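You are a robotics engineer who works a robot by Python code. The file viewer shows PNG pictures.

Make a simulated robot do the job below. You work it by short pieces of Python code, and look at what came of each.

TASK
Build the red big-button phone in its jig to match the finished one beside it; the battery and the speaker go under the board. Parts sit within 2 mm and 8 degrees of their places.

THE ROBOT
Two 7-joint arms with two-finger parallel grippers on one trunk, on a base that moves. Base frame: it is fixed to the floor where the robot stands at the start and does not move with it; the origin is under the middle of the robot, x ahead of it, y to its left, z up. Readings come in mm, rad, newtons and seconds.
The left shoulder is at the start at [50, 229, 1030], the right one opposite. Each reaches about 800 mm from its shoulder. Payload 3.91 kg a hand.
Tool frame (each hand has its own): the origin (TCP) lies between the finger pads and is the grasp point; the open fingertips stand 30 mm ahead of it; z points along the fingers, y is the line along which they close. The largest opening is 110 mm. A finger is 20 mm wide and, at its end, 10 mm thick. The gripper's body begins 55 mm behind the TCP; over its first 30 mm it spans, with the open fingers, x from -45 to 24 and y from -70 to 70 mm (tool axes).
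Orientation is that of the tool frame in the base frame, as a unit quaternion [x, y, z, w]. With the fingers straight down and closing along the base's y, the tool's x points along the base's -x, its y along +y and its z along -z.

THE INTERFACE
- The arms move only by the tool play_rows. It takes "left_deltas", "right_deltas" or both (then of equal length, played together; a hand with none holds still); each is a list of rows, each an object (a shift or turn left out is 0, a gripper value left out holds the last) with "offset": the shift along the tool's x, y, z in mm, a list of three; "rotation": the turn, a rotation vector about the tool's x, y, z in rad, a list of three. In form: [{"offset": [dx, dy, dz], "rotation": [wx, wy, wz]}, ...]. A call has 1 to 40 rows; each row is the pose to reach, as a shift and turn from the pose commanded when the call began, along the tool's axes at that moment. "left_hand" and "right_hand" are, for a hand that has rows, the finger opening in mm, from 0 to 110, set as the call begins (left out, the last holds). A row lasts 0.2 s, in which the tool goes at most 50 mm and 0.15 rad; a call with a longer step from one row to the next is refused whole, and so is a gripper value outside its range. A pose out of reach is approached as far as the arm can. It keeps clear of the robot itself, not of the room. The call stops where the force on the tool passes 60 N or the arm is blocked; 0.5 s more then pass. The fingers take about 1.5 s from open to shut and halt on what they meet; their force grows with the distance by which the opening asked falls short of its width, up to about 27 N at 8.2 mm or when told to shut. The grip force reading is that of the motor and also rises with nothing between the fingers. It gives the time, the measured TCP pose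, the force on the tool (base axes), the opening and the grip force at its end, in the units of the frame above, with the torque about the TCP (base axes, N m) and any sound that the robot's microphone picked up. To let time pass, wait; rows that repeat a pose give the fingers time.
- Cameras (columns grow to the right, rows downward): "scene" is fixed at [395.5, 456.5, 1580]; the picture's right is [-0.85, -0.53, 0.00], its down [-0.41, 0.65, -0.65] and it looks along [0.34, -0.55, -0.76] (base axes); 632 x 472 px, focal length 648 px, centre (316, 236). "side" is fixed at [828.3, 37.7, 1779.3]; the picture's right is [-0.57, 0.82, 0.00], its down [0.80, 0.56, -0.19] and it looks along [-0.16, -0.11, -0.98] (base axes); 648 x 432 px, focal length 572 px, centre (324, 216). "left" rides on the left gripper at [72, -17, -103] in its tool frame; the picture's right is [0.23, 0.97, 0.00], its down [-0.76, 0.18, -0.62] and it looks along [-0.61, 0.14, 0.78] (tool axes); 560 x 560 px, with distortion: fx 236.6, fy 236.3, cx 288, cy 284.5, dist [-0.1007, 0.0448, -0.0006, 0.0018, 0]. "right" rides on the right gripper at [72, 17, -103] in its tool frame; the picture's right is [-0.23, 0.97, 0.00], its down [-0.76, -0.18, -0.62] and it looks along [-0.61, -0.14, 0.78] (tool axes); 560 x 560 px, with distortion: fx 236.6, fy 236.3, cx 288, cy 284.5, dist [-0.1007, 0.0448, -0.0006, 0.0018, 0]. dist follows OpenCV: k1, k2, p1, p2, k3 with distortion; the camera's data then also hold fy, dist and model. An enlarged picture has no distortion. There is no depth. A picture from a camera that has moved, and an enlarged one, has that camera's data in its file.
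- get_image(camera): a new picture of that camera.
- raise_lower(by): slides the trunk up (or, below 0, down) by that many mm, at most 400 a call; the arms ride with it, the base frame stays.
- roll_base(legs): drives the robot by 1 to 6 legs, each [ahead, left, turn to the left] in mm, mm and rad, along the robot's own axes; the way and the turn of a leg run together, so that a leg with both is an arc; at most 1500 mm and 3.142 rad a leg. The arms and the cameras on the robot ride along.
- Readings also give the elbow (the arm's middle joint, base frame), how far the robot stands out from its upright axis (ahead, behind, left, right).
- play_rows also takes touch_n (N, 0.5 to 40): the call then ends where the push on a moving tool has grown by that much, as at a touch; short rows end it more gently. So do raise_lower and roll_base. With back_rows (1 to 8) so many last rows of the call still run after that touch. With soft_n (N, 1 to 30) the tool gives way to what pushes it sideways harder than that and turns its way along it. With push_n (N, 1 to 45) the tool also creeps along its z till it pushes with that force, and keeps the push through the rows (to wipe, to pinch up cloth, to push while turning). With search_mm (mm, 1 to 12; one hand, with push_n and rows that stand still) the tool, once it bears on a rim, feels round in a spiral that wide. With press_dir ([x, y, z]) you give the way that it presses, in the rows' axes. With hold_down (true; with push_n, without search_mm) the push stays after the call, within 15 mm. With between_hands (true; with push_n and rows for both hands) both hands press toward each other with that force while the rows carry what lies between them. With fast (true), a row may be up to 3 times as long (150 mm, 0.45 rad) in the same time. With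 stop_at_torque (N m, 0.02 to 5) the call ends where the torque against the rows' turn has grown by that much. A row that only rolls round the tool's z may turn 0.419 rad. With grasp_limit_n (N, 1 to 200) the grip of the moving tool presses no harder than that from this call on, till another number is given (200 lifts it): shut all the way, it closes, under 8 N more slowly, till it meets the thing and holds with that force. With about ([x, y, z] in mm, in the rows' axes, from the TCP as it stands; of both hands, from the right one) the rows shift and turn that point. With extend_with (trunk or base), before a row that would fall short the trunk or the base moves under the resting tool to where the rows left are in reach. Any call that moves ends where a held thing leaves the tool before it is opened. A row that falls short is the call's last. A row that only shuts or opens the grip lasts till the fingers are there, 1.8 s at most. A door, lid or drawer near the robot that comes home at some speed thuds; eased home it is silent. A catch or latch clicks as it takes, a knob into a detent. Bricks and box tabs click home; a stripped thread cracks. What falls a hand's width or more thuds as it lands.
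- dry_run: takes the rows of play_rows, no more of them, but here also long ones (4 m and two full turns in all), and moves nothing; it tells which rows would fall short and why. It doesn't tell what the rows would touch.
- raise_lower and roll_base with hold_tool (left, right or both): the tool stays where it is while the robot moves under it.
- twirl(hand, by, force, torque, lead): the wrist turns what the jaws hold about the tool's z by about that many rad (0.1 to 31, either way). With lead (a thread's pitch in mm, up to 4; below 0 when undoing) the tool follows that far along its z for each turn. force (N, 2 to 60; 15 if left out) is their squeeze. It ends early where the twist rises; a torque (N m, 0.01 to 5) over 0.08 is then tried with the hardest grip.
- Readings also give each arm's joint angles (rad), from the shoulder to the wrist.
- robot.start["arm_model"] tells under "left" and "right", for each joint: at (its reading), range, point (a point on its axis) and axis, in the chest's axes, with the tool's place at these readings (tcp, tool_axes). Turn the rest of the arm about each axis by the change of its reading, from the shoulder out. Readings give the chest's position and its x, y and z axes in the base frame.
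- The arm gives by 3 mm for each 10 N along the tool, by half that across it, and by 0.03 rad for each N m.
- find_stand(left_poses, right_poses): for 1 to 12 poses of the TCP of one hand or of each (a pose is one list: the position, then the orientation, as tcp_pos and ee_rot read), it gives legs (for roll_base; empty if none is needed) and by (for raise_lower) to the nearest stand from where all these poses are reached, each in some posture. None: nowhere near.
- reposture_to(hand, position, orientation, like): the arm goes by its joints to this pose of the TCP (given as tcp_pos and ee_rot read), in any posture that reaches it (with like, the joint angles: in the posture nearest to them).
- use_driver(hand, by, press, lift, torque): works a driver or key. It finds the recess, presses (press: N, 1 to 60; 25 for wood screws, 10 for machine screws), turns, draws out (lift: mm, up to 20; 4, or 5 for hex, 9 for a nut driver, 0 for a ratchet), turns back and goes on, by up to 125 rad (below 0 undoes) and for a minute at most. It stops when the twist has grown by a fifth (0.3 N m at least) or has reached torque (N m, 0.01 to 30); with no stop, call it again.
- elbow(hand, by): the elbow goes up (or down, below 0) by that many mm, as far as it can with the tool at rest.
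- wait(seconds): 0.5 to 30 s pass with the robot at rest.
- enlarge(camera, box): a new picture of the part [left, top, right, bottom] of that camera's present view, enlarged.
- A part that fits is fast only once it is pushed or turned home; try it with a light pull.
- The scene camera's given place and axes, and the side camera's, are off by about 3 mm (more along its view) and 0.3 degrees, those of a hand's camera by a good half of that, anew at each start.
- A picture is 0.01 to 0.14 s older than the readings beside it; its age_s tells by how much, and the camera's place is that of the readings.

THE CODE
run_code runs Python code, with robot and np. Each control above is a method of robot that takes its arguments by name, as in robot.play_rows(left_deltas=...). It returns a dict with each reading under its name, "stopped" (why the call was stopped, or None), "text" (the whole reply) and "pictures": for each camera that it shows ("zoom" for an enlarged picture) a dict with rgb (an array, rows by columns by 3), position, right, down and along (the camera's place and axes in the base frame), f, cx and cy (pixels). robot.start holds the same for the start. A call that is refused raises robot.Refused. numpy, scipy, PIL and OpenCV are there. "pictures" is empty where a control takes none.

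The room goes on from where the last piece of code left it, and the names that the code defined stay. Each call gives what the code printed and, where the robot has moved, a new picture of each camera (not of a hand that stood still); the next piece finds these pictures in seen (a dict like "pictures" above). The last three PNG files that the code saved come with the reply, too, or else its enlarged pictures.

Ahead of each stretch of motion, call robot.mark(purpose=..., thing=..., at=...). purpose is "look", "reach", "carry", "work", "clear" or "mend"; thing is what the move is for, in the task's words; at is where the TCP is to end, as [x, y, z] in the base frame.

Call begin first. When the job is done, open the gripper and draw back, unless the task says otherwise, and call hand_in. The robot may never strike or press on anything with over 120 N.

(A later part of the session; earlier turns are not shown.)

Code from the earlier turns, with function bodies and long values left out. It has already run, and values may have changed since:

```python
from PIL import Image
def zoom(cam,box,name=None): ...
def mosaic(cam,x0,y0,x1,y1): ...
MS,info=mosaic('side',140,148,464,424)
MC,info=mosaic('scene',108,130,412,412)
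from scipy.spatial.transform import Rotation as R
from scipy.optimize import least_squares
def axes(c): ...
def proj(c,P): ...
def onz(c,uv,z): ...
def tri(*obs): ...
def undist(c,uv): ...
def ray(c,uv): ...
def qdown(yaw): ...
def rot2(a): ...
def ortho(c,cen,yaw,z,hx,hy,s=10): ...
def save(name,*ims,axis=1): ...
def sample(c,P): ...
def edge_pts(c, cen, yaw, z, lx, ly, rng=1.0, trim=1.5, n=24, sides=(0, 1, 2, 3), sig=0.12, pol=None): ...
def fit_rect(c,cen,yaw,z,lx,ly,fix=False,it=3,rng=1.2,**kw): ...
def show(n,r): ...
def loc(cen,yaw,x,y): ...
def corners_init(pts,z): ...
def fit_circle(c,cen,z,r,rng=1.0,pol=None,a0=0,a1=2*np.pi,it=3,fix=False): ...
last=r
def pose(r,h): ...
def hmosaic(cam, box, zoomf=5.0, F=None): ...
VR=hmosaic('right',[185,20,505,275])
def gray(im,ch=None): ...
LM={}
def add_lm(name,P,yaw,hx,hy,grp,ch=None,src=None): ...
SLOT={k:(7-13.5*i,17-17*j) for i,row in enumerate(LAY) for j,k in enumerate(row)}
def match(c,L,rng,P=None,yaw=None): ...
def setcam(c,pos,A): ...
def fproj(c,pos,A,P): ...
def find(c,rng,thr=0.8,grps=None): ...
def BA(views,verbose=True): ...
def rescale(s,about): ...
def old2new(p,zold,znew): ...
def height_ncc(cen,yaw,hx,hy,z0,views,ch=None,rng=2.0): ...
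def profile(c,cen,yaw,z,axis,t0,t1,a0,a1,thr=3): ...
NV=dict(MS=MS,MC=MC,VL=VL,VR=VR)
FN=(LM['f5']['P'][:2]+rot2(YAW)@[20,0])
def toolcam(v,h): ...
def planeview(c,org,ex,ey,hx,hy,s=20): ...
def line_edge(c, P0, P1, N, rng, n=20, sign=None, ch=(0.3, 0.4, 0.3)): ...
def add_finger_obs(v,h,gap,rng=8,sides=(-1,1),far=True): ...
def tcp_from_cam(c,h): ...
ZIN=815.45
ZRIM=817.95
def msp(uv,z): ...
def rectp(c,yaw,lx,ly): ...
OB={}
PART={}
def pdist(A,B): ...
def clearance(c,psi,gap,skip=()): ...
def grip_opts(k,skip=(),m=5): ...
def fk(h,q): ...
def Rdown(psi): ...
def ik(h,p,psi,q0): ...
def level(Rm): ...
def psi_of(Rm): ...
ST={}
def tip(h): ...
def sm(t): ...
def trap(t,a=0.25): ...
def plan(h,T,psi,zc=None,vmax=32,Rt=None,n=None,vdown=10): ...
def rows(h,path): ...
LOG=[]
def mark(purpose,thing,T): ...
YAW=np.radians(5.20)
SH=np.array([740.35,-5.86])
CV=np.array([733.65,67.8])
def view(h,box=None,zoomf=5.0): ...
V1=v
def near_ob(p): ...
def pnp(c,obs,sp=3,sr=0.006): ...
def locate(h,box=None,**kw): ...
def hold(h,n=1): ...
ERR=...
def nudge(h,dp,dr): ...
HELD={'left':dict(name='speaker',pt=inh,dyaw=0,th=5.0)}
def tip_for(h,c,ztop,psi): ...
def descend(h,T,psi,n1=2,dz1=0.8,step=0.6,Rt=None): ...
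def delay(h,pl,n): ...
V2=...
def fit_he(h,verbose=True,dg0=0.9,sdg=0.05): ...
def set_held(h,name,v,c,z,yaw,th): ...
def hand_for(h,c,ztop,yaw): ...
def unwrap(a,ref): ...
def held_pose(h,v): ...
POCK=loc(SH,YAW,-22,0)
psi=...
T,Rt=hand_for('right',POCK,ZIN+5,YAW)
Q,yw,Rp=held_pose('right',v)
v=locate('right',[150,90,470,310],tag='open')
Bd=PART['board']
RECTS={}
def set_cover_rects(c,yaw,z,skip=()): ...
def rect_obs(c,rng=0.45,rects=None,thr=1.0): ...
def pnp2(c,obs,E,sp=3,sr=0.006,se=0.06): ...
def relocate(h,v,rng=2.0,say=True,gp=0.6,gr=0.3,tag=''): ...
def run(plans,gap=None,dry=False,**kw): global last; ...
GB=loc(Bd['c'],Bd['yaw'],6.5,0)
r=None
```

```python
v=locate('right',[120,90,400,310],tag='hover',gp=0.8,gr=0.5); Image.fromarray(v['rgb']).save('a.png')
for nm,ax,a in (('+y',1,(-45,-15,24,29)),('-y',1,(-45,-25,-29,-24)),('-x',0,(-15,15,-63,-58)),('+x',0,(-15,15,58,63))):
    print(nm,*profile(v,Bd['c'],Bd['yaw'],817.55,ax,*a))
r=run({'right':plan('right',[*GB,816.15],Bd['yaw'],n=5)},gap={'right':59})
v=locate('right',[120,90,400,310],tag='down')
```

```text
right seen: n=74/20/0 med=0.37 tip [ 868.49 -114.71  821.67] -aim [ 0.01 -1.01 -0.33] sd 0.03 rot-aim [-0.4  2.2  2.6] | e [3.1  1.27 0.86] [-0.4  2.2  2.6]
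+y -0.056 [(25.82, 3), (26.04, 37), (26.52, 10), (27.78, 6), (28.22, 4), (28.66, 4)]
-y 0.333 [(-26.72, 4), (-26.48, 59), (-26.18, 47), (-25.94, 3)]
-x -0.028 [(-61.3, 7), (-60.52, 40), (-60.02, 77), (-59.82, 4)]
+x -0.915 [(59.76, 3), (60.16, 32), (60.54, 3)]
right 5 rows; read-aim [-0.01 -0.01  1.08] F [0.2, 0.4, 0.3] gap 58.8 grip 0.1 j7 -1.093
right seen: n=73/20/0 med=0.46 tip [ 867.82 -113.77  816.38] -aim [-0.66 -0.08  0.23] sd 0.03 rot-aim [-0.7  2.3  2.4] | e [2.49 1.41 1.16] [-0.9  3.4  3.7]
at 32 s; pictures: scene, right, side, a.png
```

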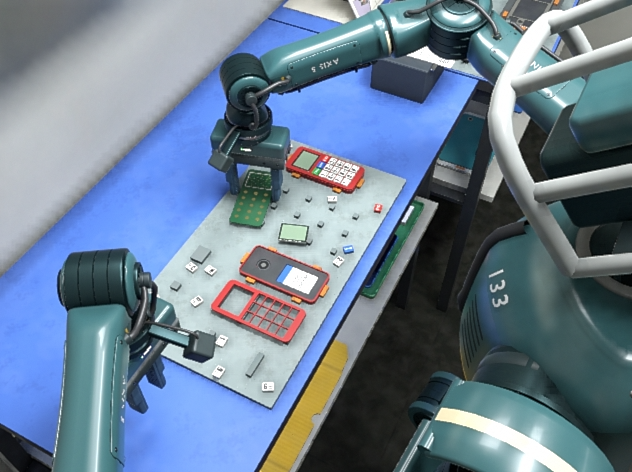

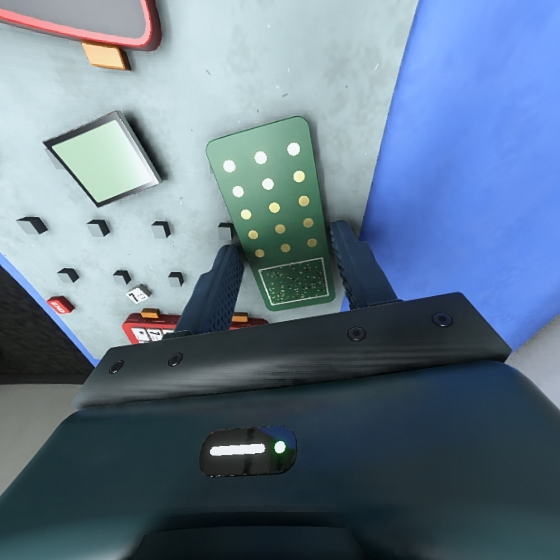

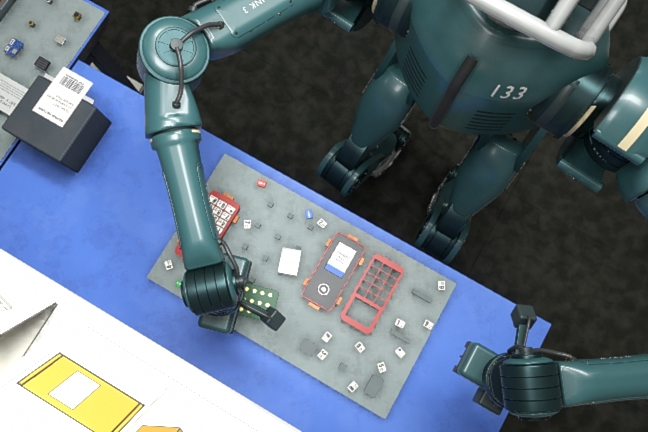

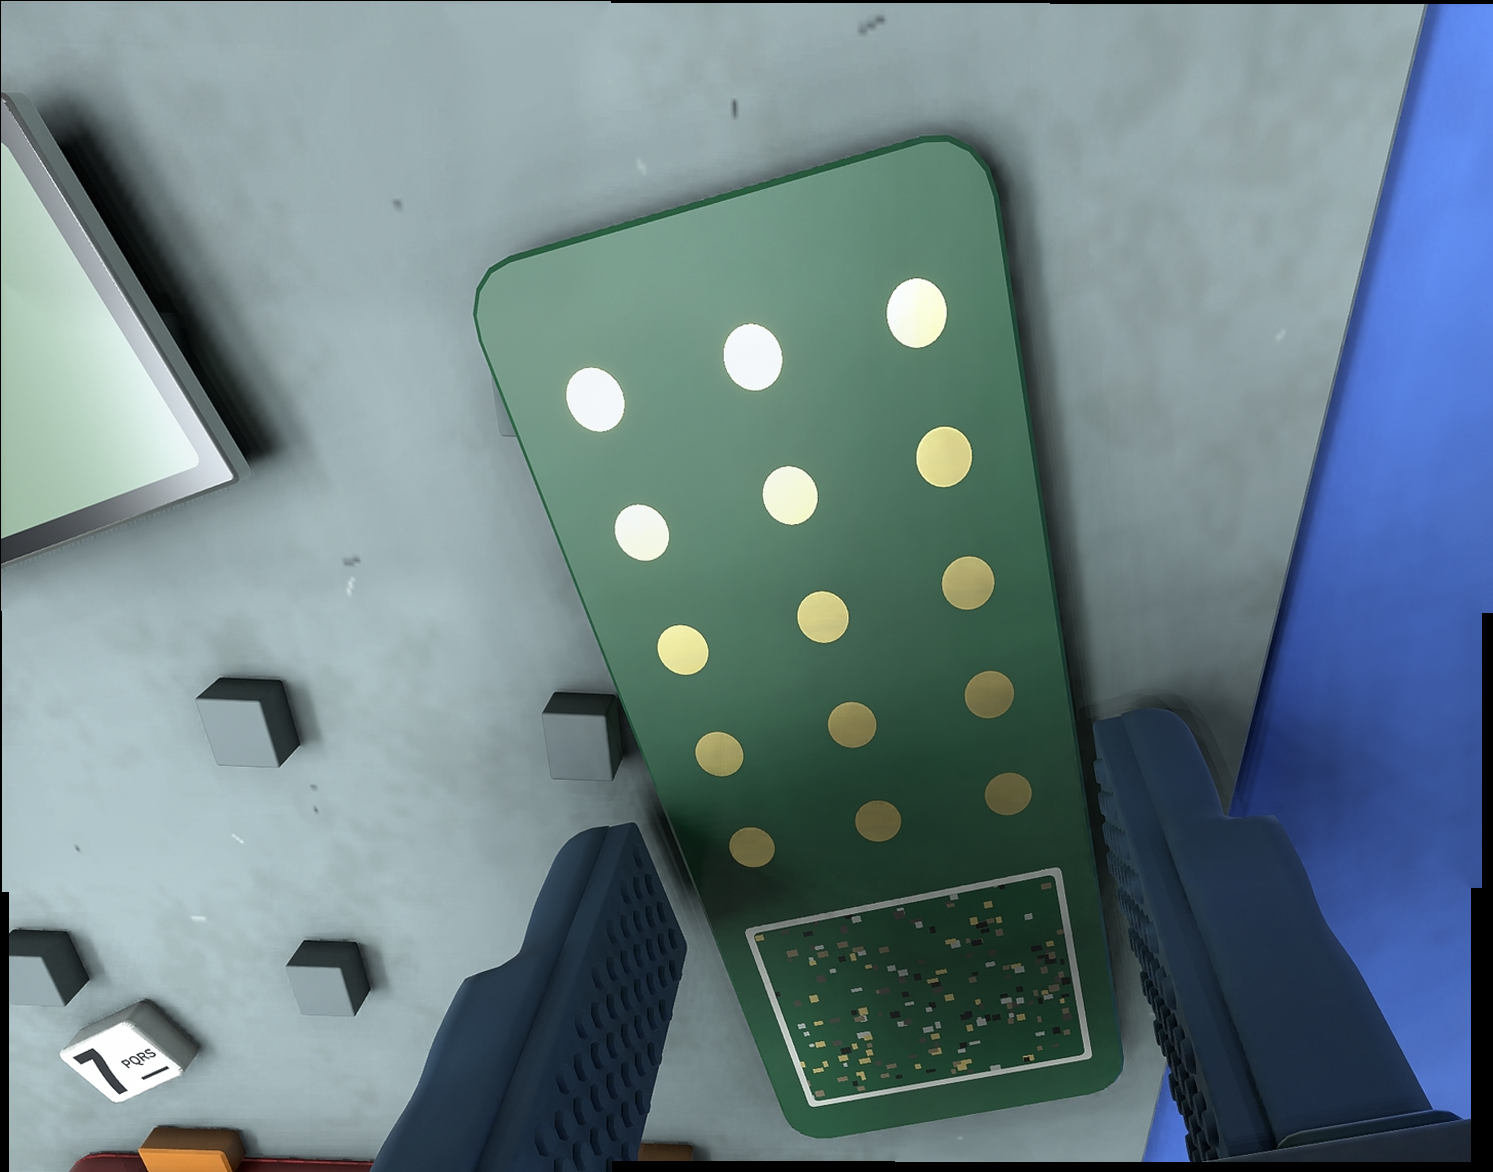

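```python
BLM={k:((L['P'][:2]-Bd['c'])@rot2(Bd['yaw'])) for k,L in LM.items() if L['grp']=='board'}
for k in BLM: LM[k]['on']=False
def board_pose(v,Q,Rp,rng=1.25):
    yw=np.arctan2(Rp[1,0],Rp[0,0]); Pl=[];U=[]
    for k,l in BLM.items():
        P=Q+Rp@[l[0],l[1],0]; m=match(v,LM[k],rng,P=P,yaw=yw+LM[k]['yaw']-Bd['yaw'])
        if m and m[1]>.85: Pl.append([l[0],l[1],0]); U.append(m[0])
    Pl=np.array(Pl); U=np.array(U)
    def res(x):
        uv,d=fproj(v,v['position'],axes(v),Q+x[:3]+Pl@(R.from_rotvec(x[3:]/100).as_matrix()@Rp).T); return ((uv-U)*d[:,None]/v['f']).ravel()/.02
    s=least_squares(res,np.zeros(6),loss='soft_l1'); R2=R.from_rotvec(s.x[3:]/100).as_matrix()@Rp
    print('board n',len(U),'med',round(np.median(abs(s.fun))*.02,3),'c',Q+s.x[:3],'yaw',round(np.degrees(np.arctan2(R2[1,0],R2[0,0])),3),'slope x,y (mrad)',R2[2,:2]*1000)
    return Q+s.x[:3],R2
def set_held2(h,name,v,Q,Rp,th):
    p,Rm=v['tool']; HELD[h]=dict(name=name,pt=(Q-p)@Rm,Rrel=Rm.T@Rp,th=th); print('in hand',HELD[h]['pt'])
r=run({'right':plan('right',[*GB,816.0],Bd['yaw'],n=1)},gap={'right':0},grasp_limit_n=7)
v=locate('right',[120,90,400,310],tag='close')
Q,Rp=board_pose(v,np.array([*Bd['c'],817.56]),R.from_euler('z',Bd['yaw']).as_matrix())
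set_held2('right','board',v,Q,Rp,1.6)
Image.fromarray(v['rgb'][600:1150,450:1300]).save('a.png')
```

```text
right 1 rows; read-aim [0.31 0.38 0.87] F [0.9, 0.2, -0.2] gap 52.7 grip 7.1 j7 -1.094
right seen: n=53/1/0 med=0.45 tip [ 868.24 -113.29  816.2 ] -aim [-0.24  0.41  0.2 ] sd 0.11 rot-aim [-1.7  2.4  2.8] | e [2.56 1.89 1.26] [-2.1  4.1  4.8]
board n 19 med 0.009 c [ 866.13 -107.47  817.52] yaw -69.006 slope x,y (mrad) [ 0.56 -0.42]
in hand [ 6.18  0.11 28.68]
at 33 s; pictures: scene, right, side, a.png
```

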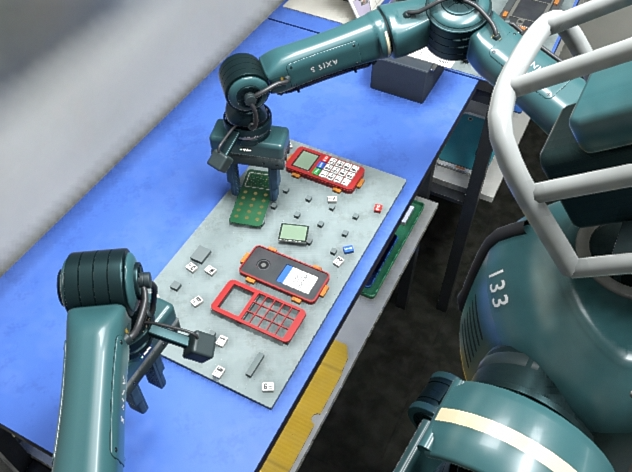

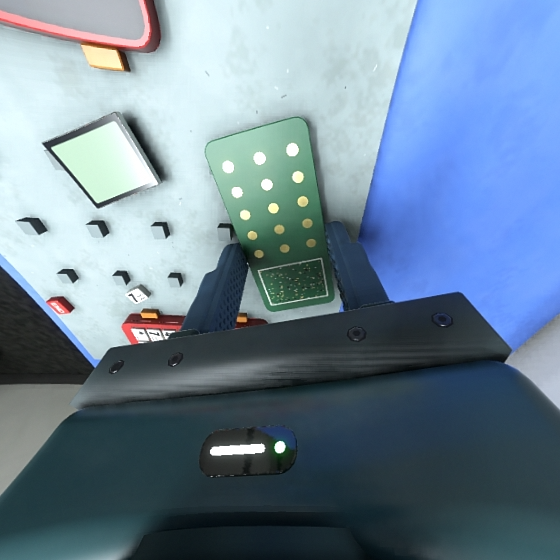

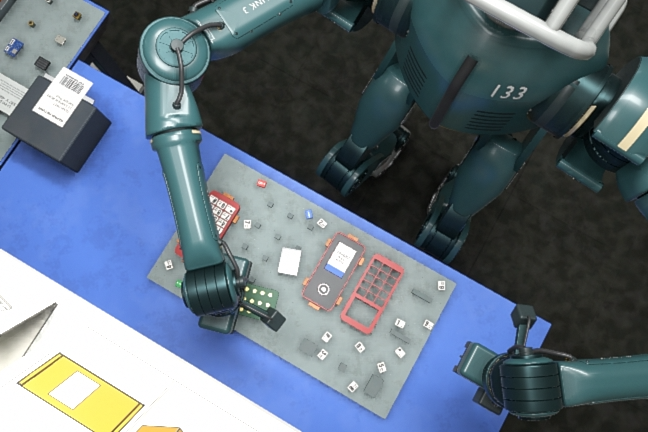

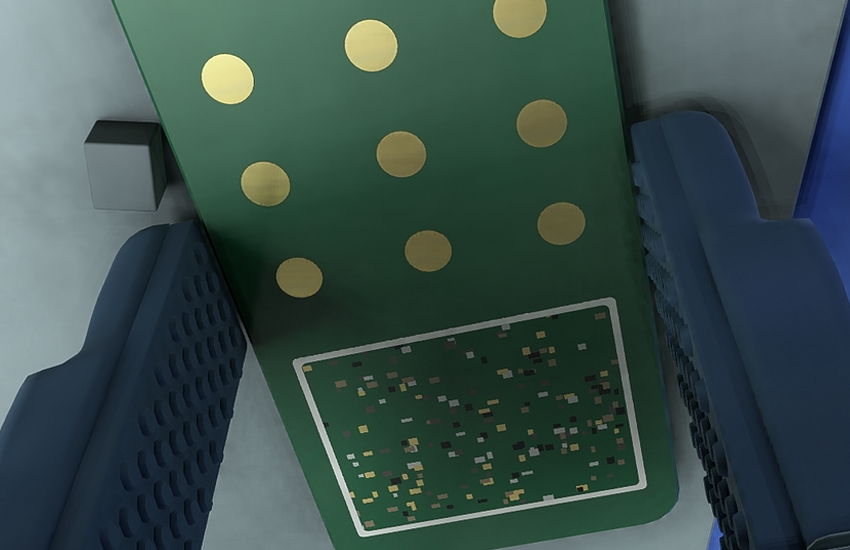

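```python
LM['spk']['on']=False; OB.pop('board')
T,Rt=hand_for('right',SH,ZRIM+1.6+2.2,YAW); psi=unwrap(psi_of(Rt),0.1)
mark('carry','board',T-[0,0,2])
r=run({'right':plan('right',T,psi,zc=835,Rt=Rt,vmax=24,vdown=6)})
v=locate('right',[150,70,460,310],tag='carry',gp=0.8,gr=0.6); Image.fromarray(v['rgb']).save('a.png')
Q,yw,Rp=held_pose('right',v); print('expected',Q)
Q,Rp=board_pose(v,Q,Rp); print('off',(Q[:2]-SH)@rot2(YAW))
```

```text
right 16 rows; read-aim [ 0.75  1.15 -0.46] F [1.1, -0.3, -0.2] gap 52.6 grip 6.9 j7 -1.869
right seen: n=15/0/174 med=0.37 tip [746.9   -4.3  819.89] -aim [ 0.39  1.11 -0.54] sd 0.05 rot-aim [-0.6 -1.5 -1.9] | e [2.97 2.84 0.65] [-1.5  0.9  1. ]
expected [740.73  -4.73 821.2 ]
board n 19 med 0.008 c [740.74  -4.73 821.16] yaw 5.087 slope x,y (mrad) [ 1.6  -0.16]
off [0.49 1.09]
at 37 s; pictures: scene, right, side, a.png
```

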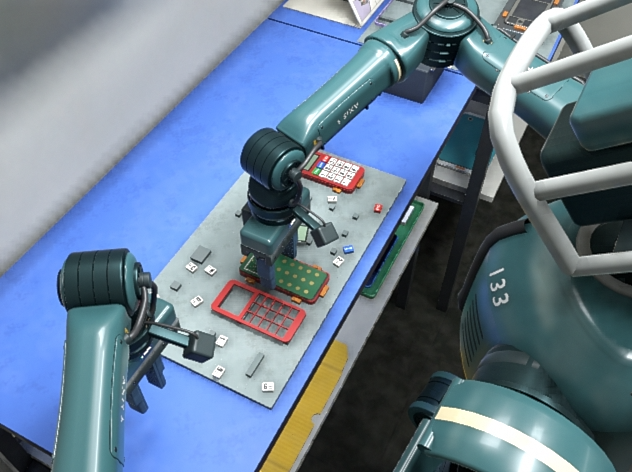

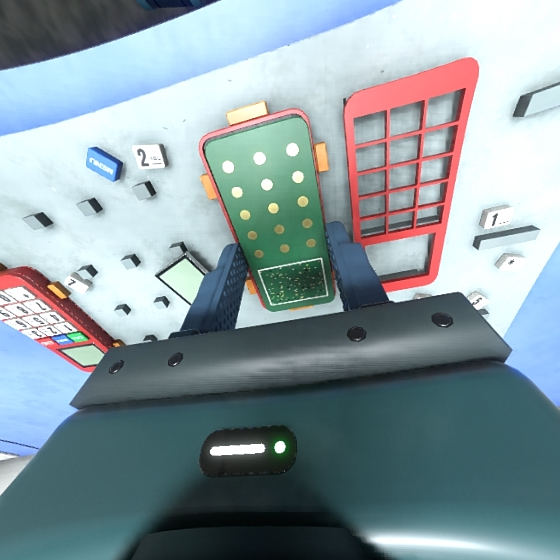

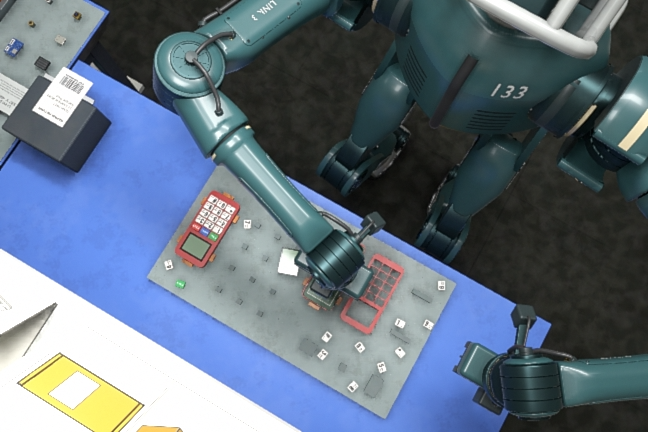

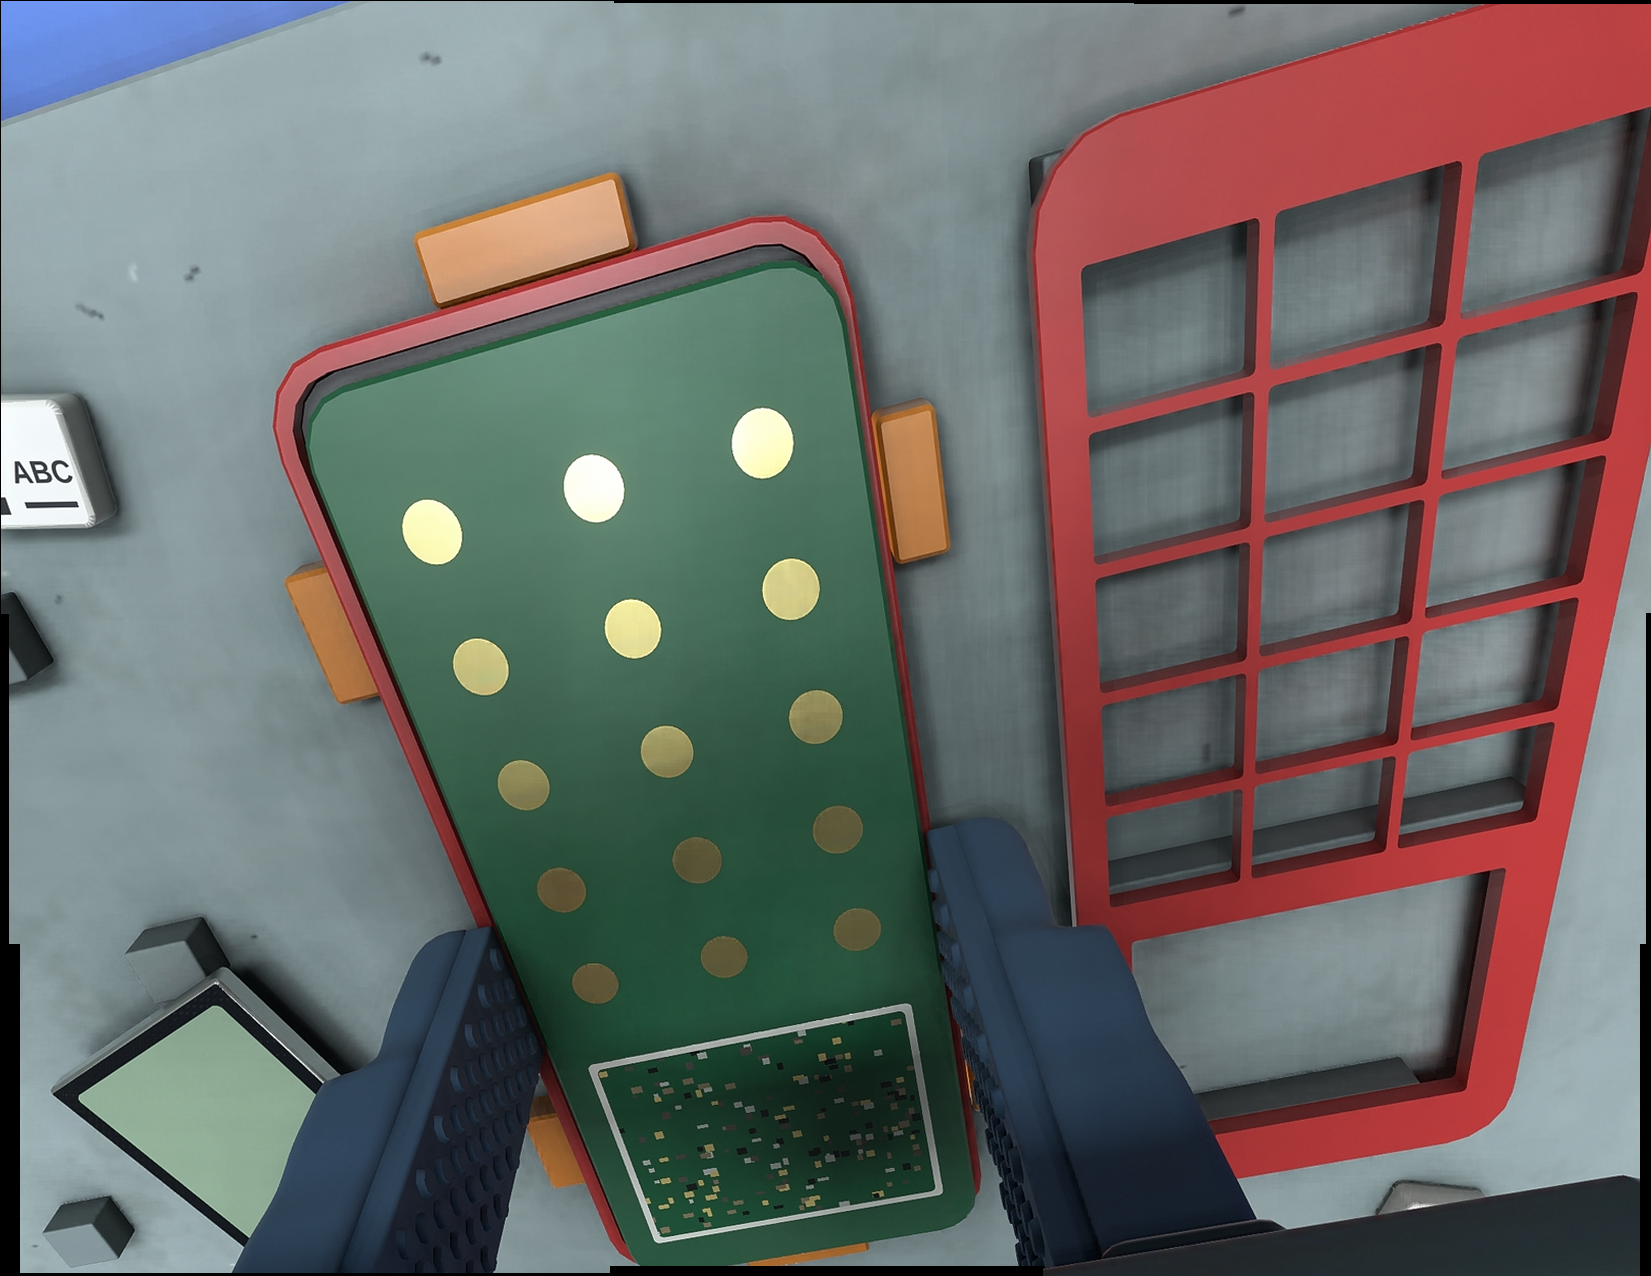

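```python
set_held2('right','board',v,Q,Rp,1.6)
T,Rt=hand_for('right',SH,ZRIM+1.6,YAW); T[2]=818.3
r=run({'right':descend('right',T,psi,n1=2,dz1=0.5,Rt=Rt)},touch_n=2.0)
v=locate('right',[150,70,460,310],tag='fine')
Q,yw,Rp=held_pose('right',v); Q,Rp=board_pose(v,Q,Rp); print('off',(Q[:2]-SH)@rot2(YAW))
Image.fromarray(v['rgb']).resize((1100,850)).save('a.png')
```

```text
in hand [ 6.17  0.11 28.72]
right 4 rows; read-aim [0.13 0.43 0.25] F [-0.8, 0.0, -0.3] gap 52.6 grip 7.6 j7 -1.868
right seen: n=18/0/232 med=0.10 tip [746.61  -5.9  818.96] -aim [ 0.1  -0.48  0.66] sd 0.04 rot-aim [ 3.5 -2.9 -3.4] | e [2.92 2.03 1.41] [ 2.2 -1.4 -1.6]
board n 19 med 0.008 c [740.34  -6.33 820.18] yaw 5.01 slope x,y (mrad) [5.25 2.85]
off [-0.05 -0.47]
at 38 s; pictures: scene, side, a.png
```

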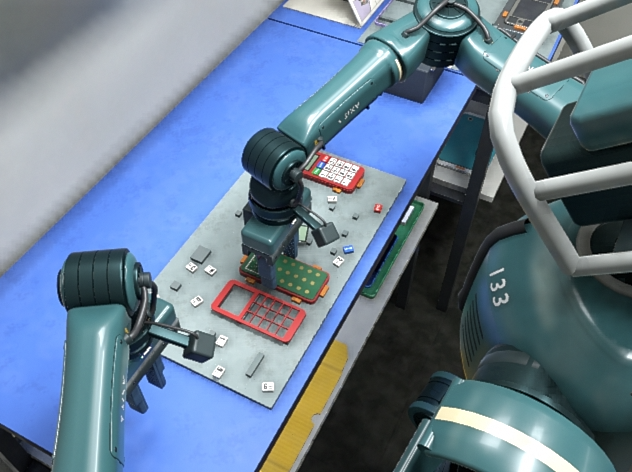

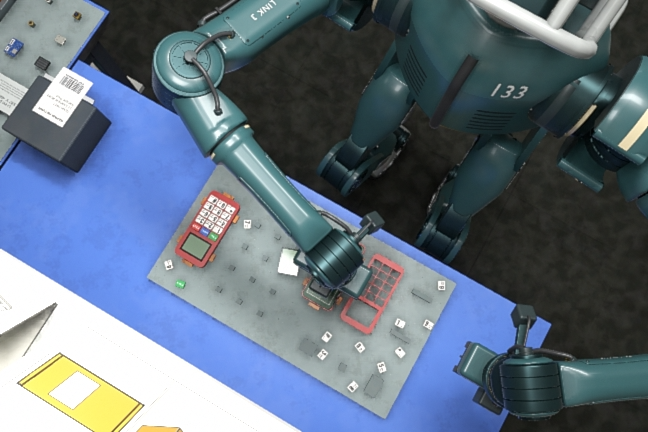

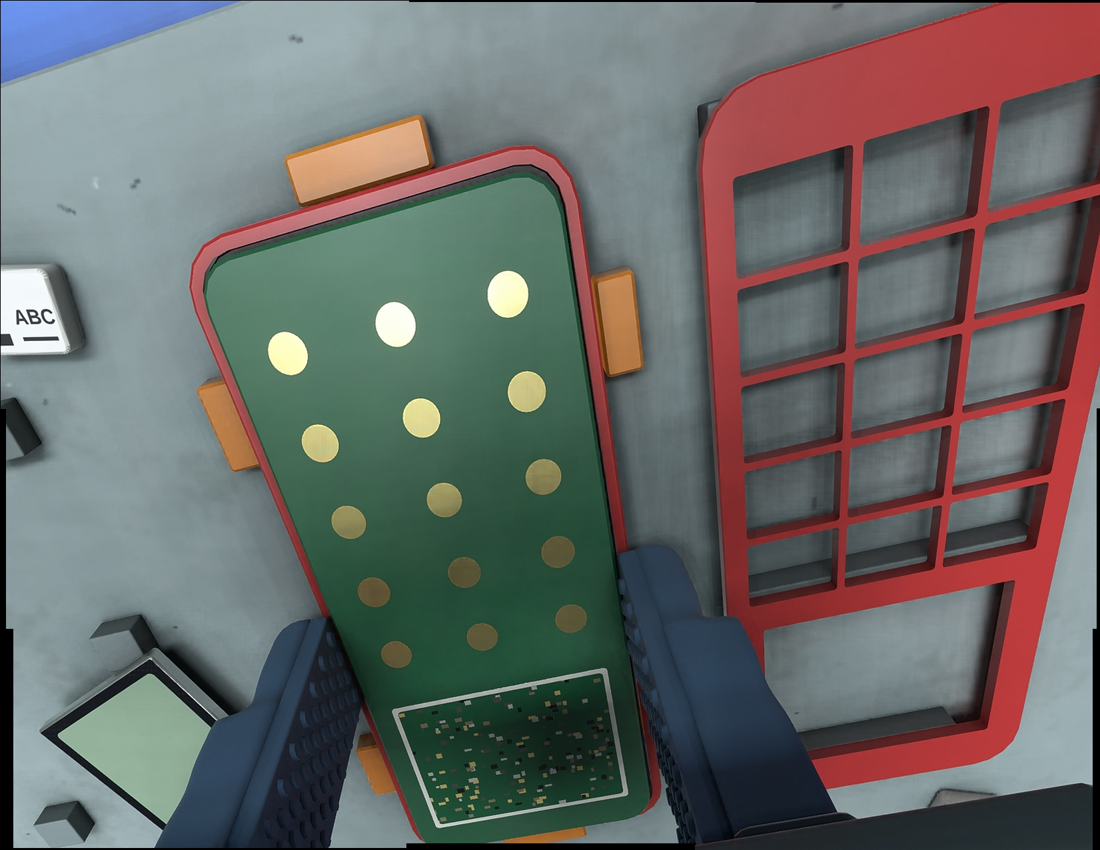

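```python
def take_seen(h,gp=1.0,gr=1.0):
    p,Rm=ST[h]['view']['tool']; nudge(h,(p-ST[h]['p'])*gp,R.from_matrix(Rm@ST[h]['R'].T).as_rotvec()*gr)
take_seen('right',0.7,0.4)
set_held2('right','board',v,Q,Rp,1.6)
T,Rt=hand_for('right',SH,ZRIM+1.6,YAW); T[2]=818.05
r=run({'right':descend('right',T,psi,n1=2,dz1=0.2,step=0.35,Rt=Rt)},touch_n=2.0)
v=locate('right',[150,70,460,310],tag='fine2')
Q,yw,Rp=held_pose('right',v); Q,Rp=board_pose(v,Q,Rp); print('off',(Q[:2]-SH)@rot2(YAW))
Image.fromarray(v['rgb']).resize((1100,850)).save('a.png')
```

```text
in hand [ 6.28  0.11 28.76]
right 4 rows; read-aim [-0.67 -0.08 -1.18] F [-0.1, 0.5, 0.0] gap 52.6 grip 6.8 j7 -1.864
right seen: n=19/0/232 med=0.09 tip [746.14  -5.1  818.05] -aim [-0.47  0.31  0.  ] sd 0.04 rot-aim [ 3.2 -5.3 -3.1] | e [2.28 2.31 1.34] [ 3.9 -5.5 -3.3]
board n 19 med 0.007 c [739.88  -5.54 819.29] yaw 5.031 slope x,y (mrad) [3.13 3.68]
off [-0.44  0.36]
at 39 s; pictures: scene, side, a.png
```

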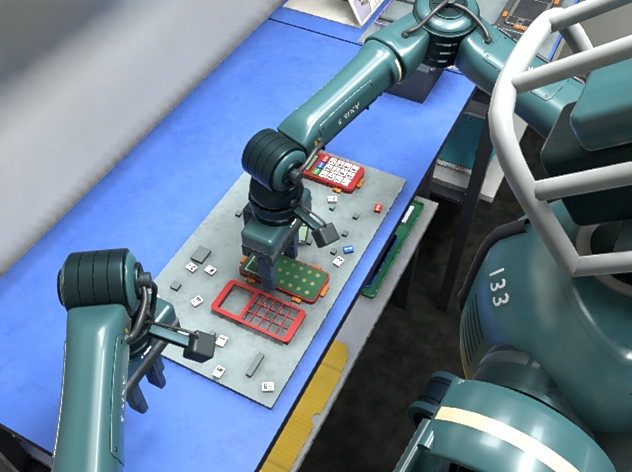

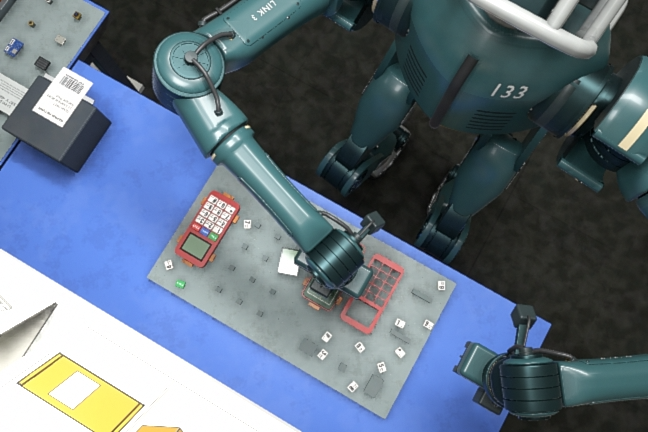

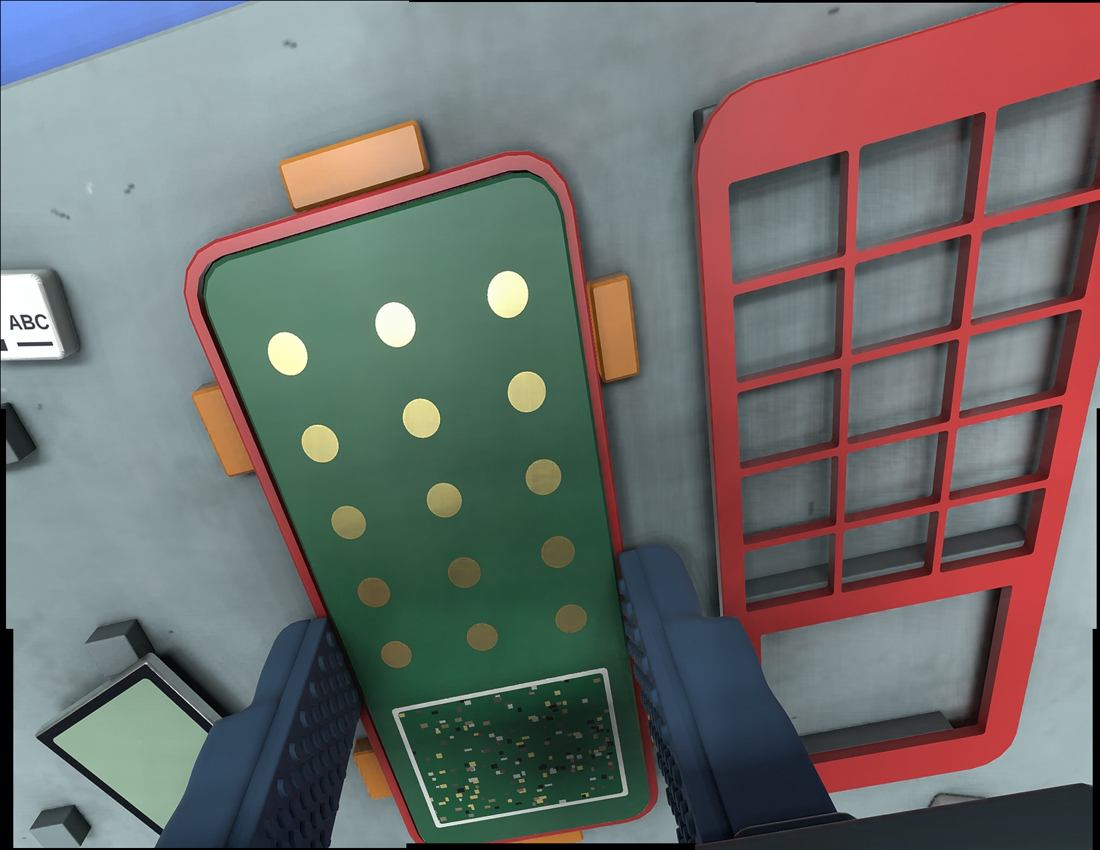

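```python
mark('clear','board',tip('right'))
r=run({'right':hold('right',1)},gap={'right':57.5})
v=locate('right',[150,70,460,310],tag='open')
Q,Rp=board_pose(v,np.array([*SH,817.3]),R.from_euler('z',YAW).as_matrix(),rng=2.5); print('off',(Q[:2]-SH)@rot2(YAW))
Image.fromarray(v['rgb']).resize((1100,850)).save('a.png')
```

```text
right 1 rows; read-aim [-0.38 -0.12 -0.93] F [0.5, 0.4, -0.6] gap 57.5 grip 0.1 j7 -1.864
right seen: n=16/0/232 med=0.10 tip [746.12  -5.07 817.97] -aim [-0.16  0.18 -0.08] sd 0.05 rot-aim [ 1.8 -3.8 -2.2] | e [2.26 2.35 1.25] [ 3.5 -5.6 -3.3]
board n 19 med 0.01 c [739.91  -5.82 818.45] yaw 5.237 slope x,y (mrad) [ 1.07 -0.08]
off [-0.43  0.08]
at 39 s; pictures: scene, right, side, a.png
```

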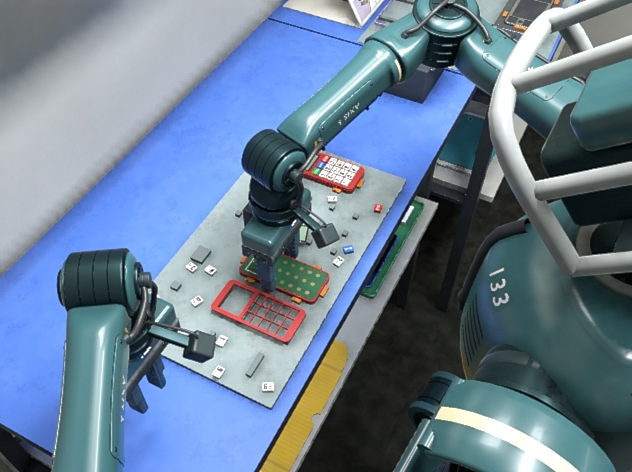

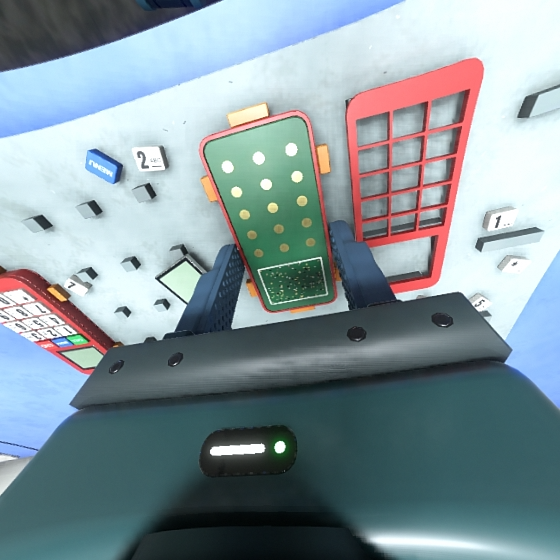

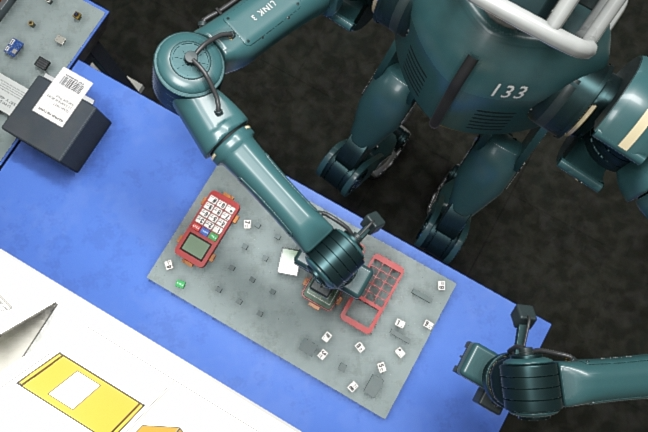

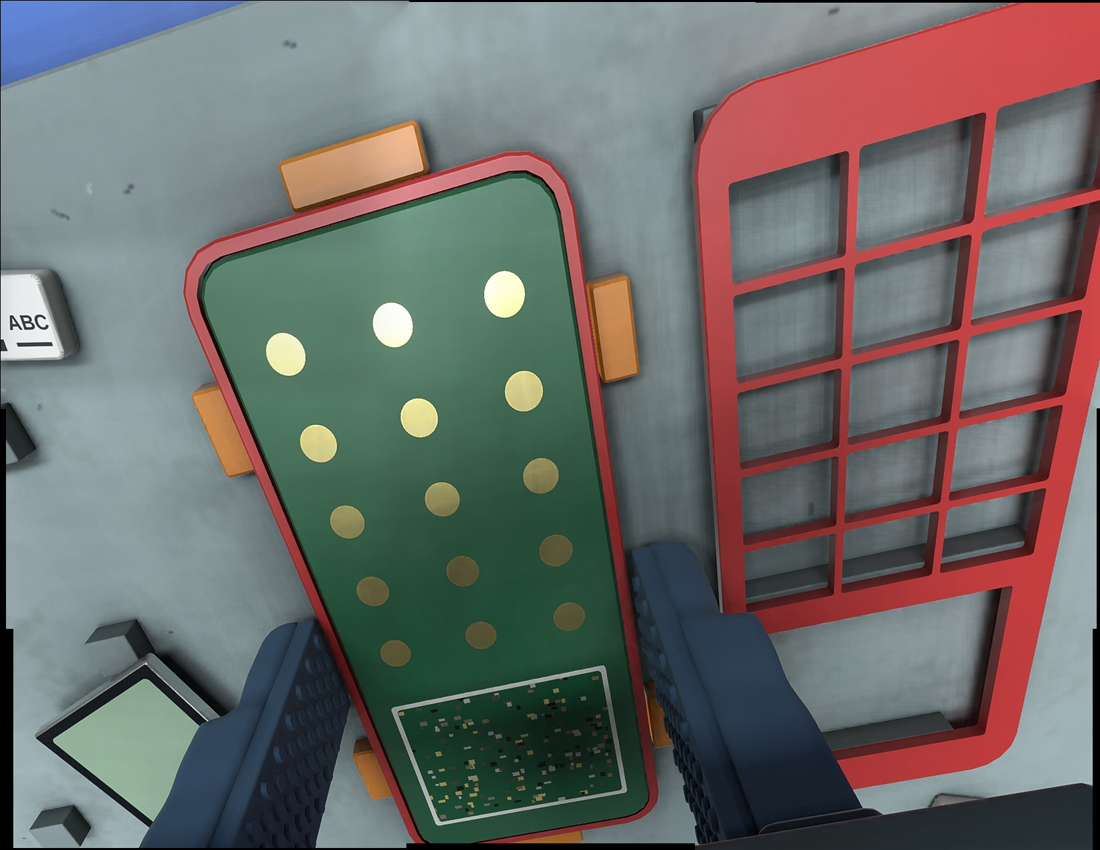

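```python
VB=v
pc=OB['post20'][0].mean(0); pc2=OB['post21'][0].mean(0); print(pc,pc2)
for nm,cen in (('post20',pc),('post21',pc2)):
    for n,c in NV.items(): print(nm,n,'y',*profile(c,cen,YAW,815,1,-2,2,-12,12,thr=2))
S_=PART['screen']
for n,c in NV.items():
    if n!='MS': show('screen '+n,fit_rect(c,S_['c'],S_['yaw'],820,28.8,38.8,rng=1.2,trim=3,pol=(-1,-1,-1)))
for n,c in NV.items():
    if n!='VL': show('fin screen '+n,fit_rect(c,loc(FN,YAW,36,0),YAW,821.3,28.8,38.8,rng=1.0,trim=3,pol=(-1,-1,-1)))
a=hmosaic('scene',[240,236,335,308],6.0); setcam(a,MC['position'],axes(MC))
b=zoom('scene',[240,255,280,285]); c_=zoom('scene',[295,275,335,305])
save('a.png',b['rgb'],c_['rgb'])
for nm,ax,args in (('+y',1,(-30,-15,22,37)),('-y',1,(-30,-15,-34,-22)),('+x',0,(12,19,56,66))): print('now MC',nm,*profile(a,SH,YAW,818,ax,*args))
save('b.png',V1['rgb'][400:660,1380:1620].repeat(3,0).repeat(3,1),V2['rgb'][320:560,160:420].repeat(3,0).repeat(3,1))
```

```text
[ 791.82 -153.62] [ 788.18 -113.72]
post20 MS y 0.192 [(-4.88, 7), (-4.48, 5), (4.16, 34), (5.32, 31), (6.4, 3)]
post20 MC y 0.841 [(-5.34, 5), (3.64, 31), (9.04, 25)]
post20 VL y 0.881 [(-5.34, 5), (3.62, 23), (8.5, 2), (9.2, 20), (10.16, 6)]
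post20 VR y 0.147 [(-4.92, 7), (-4.42, 8), (3.42, 3), (4.18, 41), (5.04, 36), (5.62, 3), (6.16, 3)]
post21 MS y 0.151 [(-4.92, 10), (-4.54, 8), (4.1, 34), (5.0, 27), (6.34, 3)]
post21 MC y 0.788 [(-6.5, 2), (-5.32, 7), (3.58, 31), (8.66, 24), (9.7, 4)]
post21 VL y 0.764 [(-5.3, 6), (3.64, 26), (8.46, 20), (9.44, 6)]
post21 VR y 0.054 [(-6.02, 2), (-5.06, 7), (-4.42, 10), (-3.88, 2), (3.46, 6), (4.0, 36), (4.62, 24), (5.18, 2), (5.92, 3)]
screen MC  c=(769.50,-76.04) yaw=114.66 size=28.67x38.84 e=0.020
screen VL  c=(769.49,-76.03) yaw=114.69 size=28.75x38.85 e=0.004
screen VR  c=(769.50,-76.14) yaw=114.69 size=28.58x38.75 e=0.005
fin screen MS c=(840.07,-219.75) yaw=5.19 size=28.69x38.86 e=0.005
fin screen MC c=(840.04,-219.72) yaw=5.20 size=28.76x38.90 e=0.006
fin screen VR c=(840.05,-219.75) yaw=5.17 size=28.59x38.78 e=0.016
now MC +y 0.605 [(25.9, 8), (26.8, 17), (29.08, 11), (33.96, 11)]
now MC -y 0.681 [(-28.9, 16), (-27.08, 31), (-26.54, 25)]
now MC +x -0.475 [(60.22, 17), (60.68, 27), (62.54, 9), (65.44, 4)]
at 39 s; pictures: a.png, b.png
```

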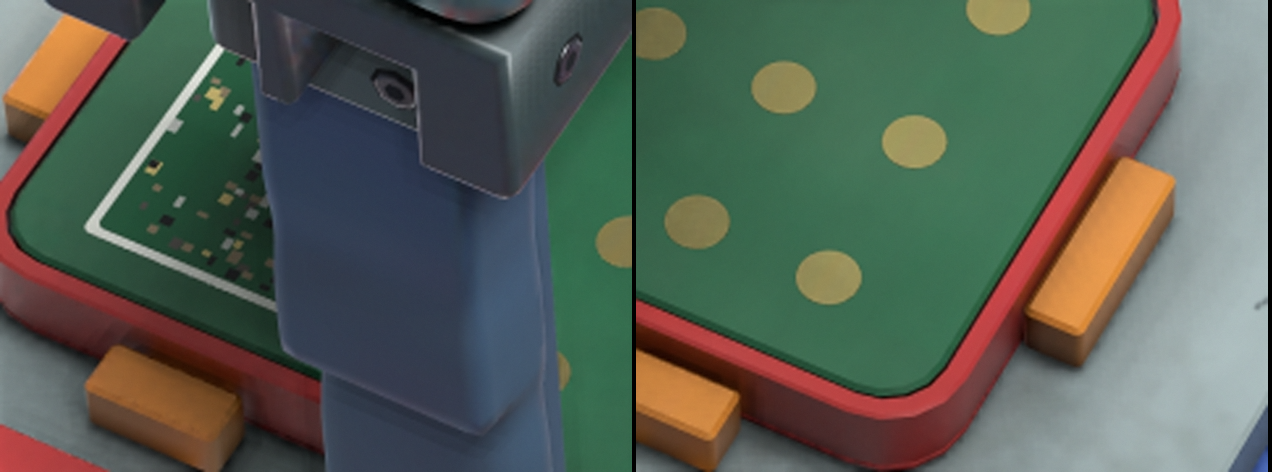

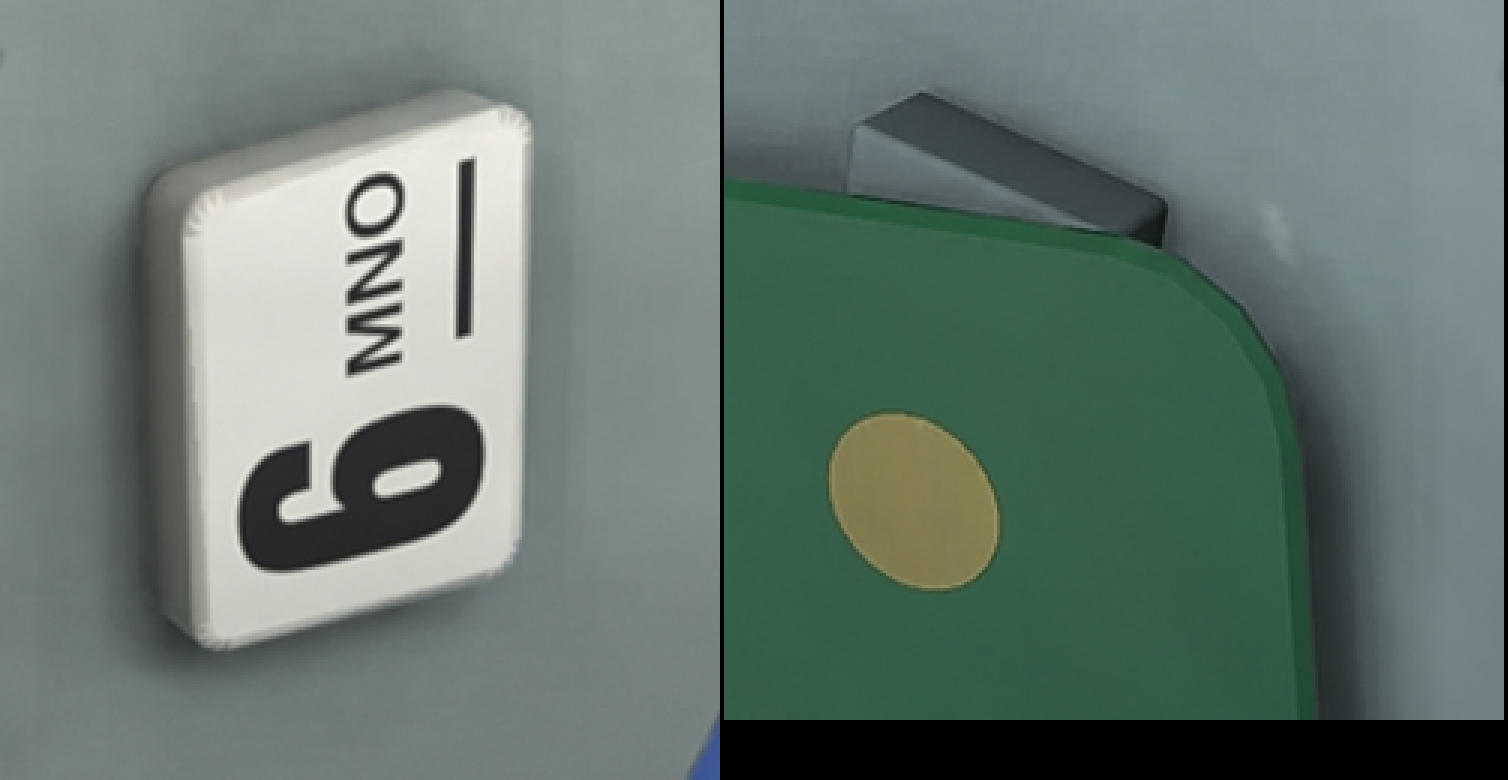

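```python
mark('work','board',[*SH,817.3])
r=run({'right':plan('right',[*loc(SH,YAW,3,0),822.5],YAW,n=2)})
p1,_=plan('right',[*SH,820.5],YAW,n=4)
zs=np.arange(819.8,811.5,-0.6)
r=run({'right':(p1+[(np.array([*SH,z]),p1[-1][1]) for z in zs],YAW)},gap={'right':26},touch_n=15)
print(r['text'])
v=locate('right',[150,70,460,310],tag='press',rng=3,gp=0)
Q,Rp=board_pose(v,np.array([*SH,817.6]),R.from_euler('z',YAW).as_matrix(),rng=2.5); print('off',(Q[:2]-SH)@rot2(YAW))
Image.fromarray(v['rgb']).resize((1100,850)).save('a.png')
```

```text
right 2 rows; read-aim [-0.1  -0.95 -0.72] F [-0.4, 0.3, 1.1] gap 57.5 grip 0.0 j7 -1.857
  !! far from aim
right 18 rows; read-aim [-0.31 -1.28  4.98] F [-0.8, -0.8, 10.4] gap 25.8 grip 0.1 j7 -1.854
  >>  ['heard: snap']
clock: 45.8
left_tcp_pos: [744.7, 267.0, 909.5]
left_ee_rot: [-0.046, 0.999, 0.001, 0.002]
left_force: [0.9, -1.5, 0.3]
left_torque: [0.04, 0.0, -0.02]
left_finger_gap: 24.2
left_gripper_force: 0.0
left_joint angles: [1.724, 1.047, -1.534, 1.923, -1.442, 1.7, -2.155]
left_elbow: [544.0, 484.2, 1059.4]
right_tcp_pos: [741.3, -5.1, 845.8]
right_ee_rot: [-0.047, 0.999, 0.0, 0.004]
right_force: [-0.8, -0.8, 10.4]
right_torque: [-0.05, 0.07, 0.01]
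right_finger_gap: 25.8
right_gripper_force: 0.1
right_joint angles: [1.799, 0.25, -1.819, 1.688, -1.375, 1.358, -1.854]
right_elbow: [668.0, -293.5, 1092.6]
right joints allow a turn about the tool's z of: [5.411, -1.047]
trunk travel left (down, up): [-249.0, 254.0]
robot x, y, heading: [320.2, 0.2, -0.002]
stands out: [471.0, 295.0, 550.0, 345.0]
chest position: [320.0, -0.1, 1029.8]
chest axes: [[1.0, -0.0062, 0.0009], [0.0062, 1.0, 0.0001], [-0.0009, -0.0001, 1.0]]
heard: snap
right seen: n=21/0/231 med=0.13 tip [740.85  -6.55 817.  ] -aim [ 0.5  -0.69  5.  ] sd 0.05 rot-aim [ 0.7 -6.2  3. ] | e [3.   2.87 1.3 ] [ 2.9 -9.1  1.2]
board n 12 med 0.005 c [740.02  -6.   817.15] yaw 5.151 slope x,y (mrad) [1.18 0.39]
off [-0.34 -0.11]
at 46 s; pictures: scene, right, side, a.png
```

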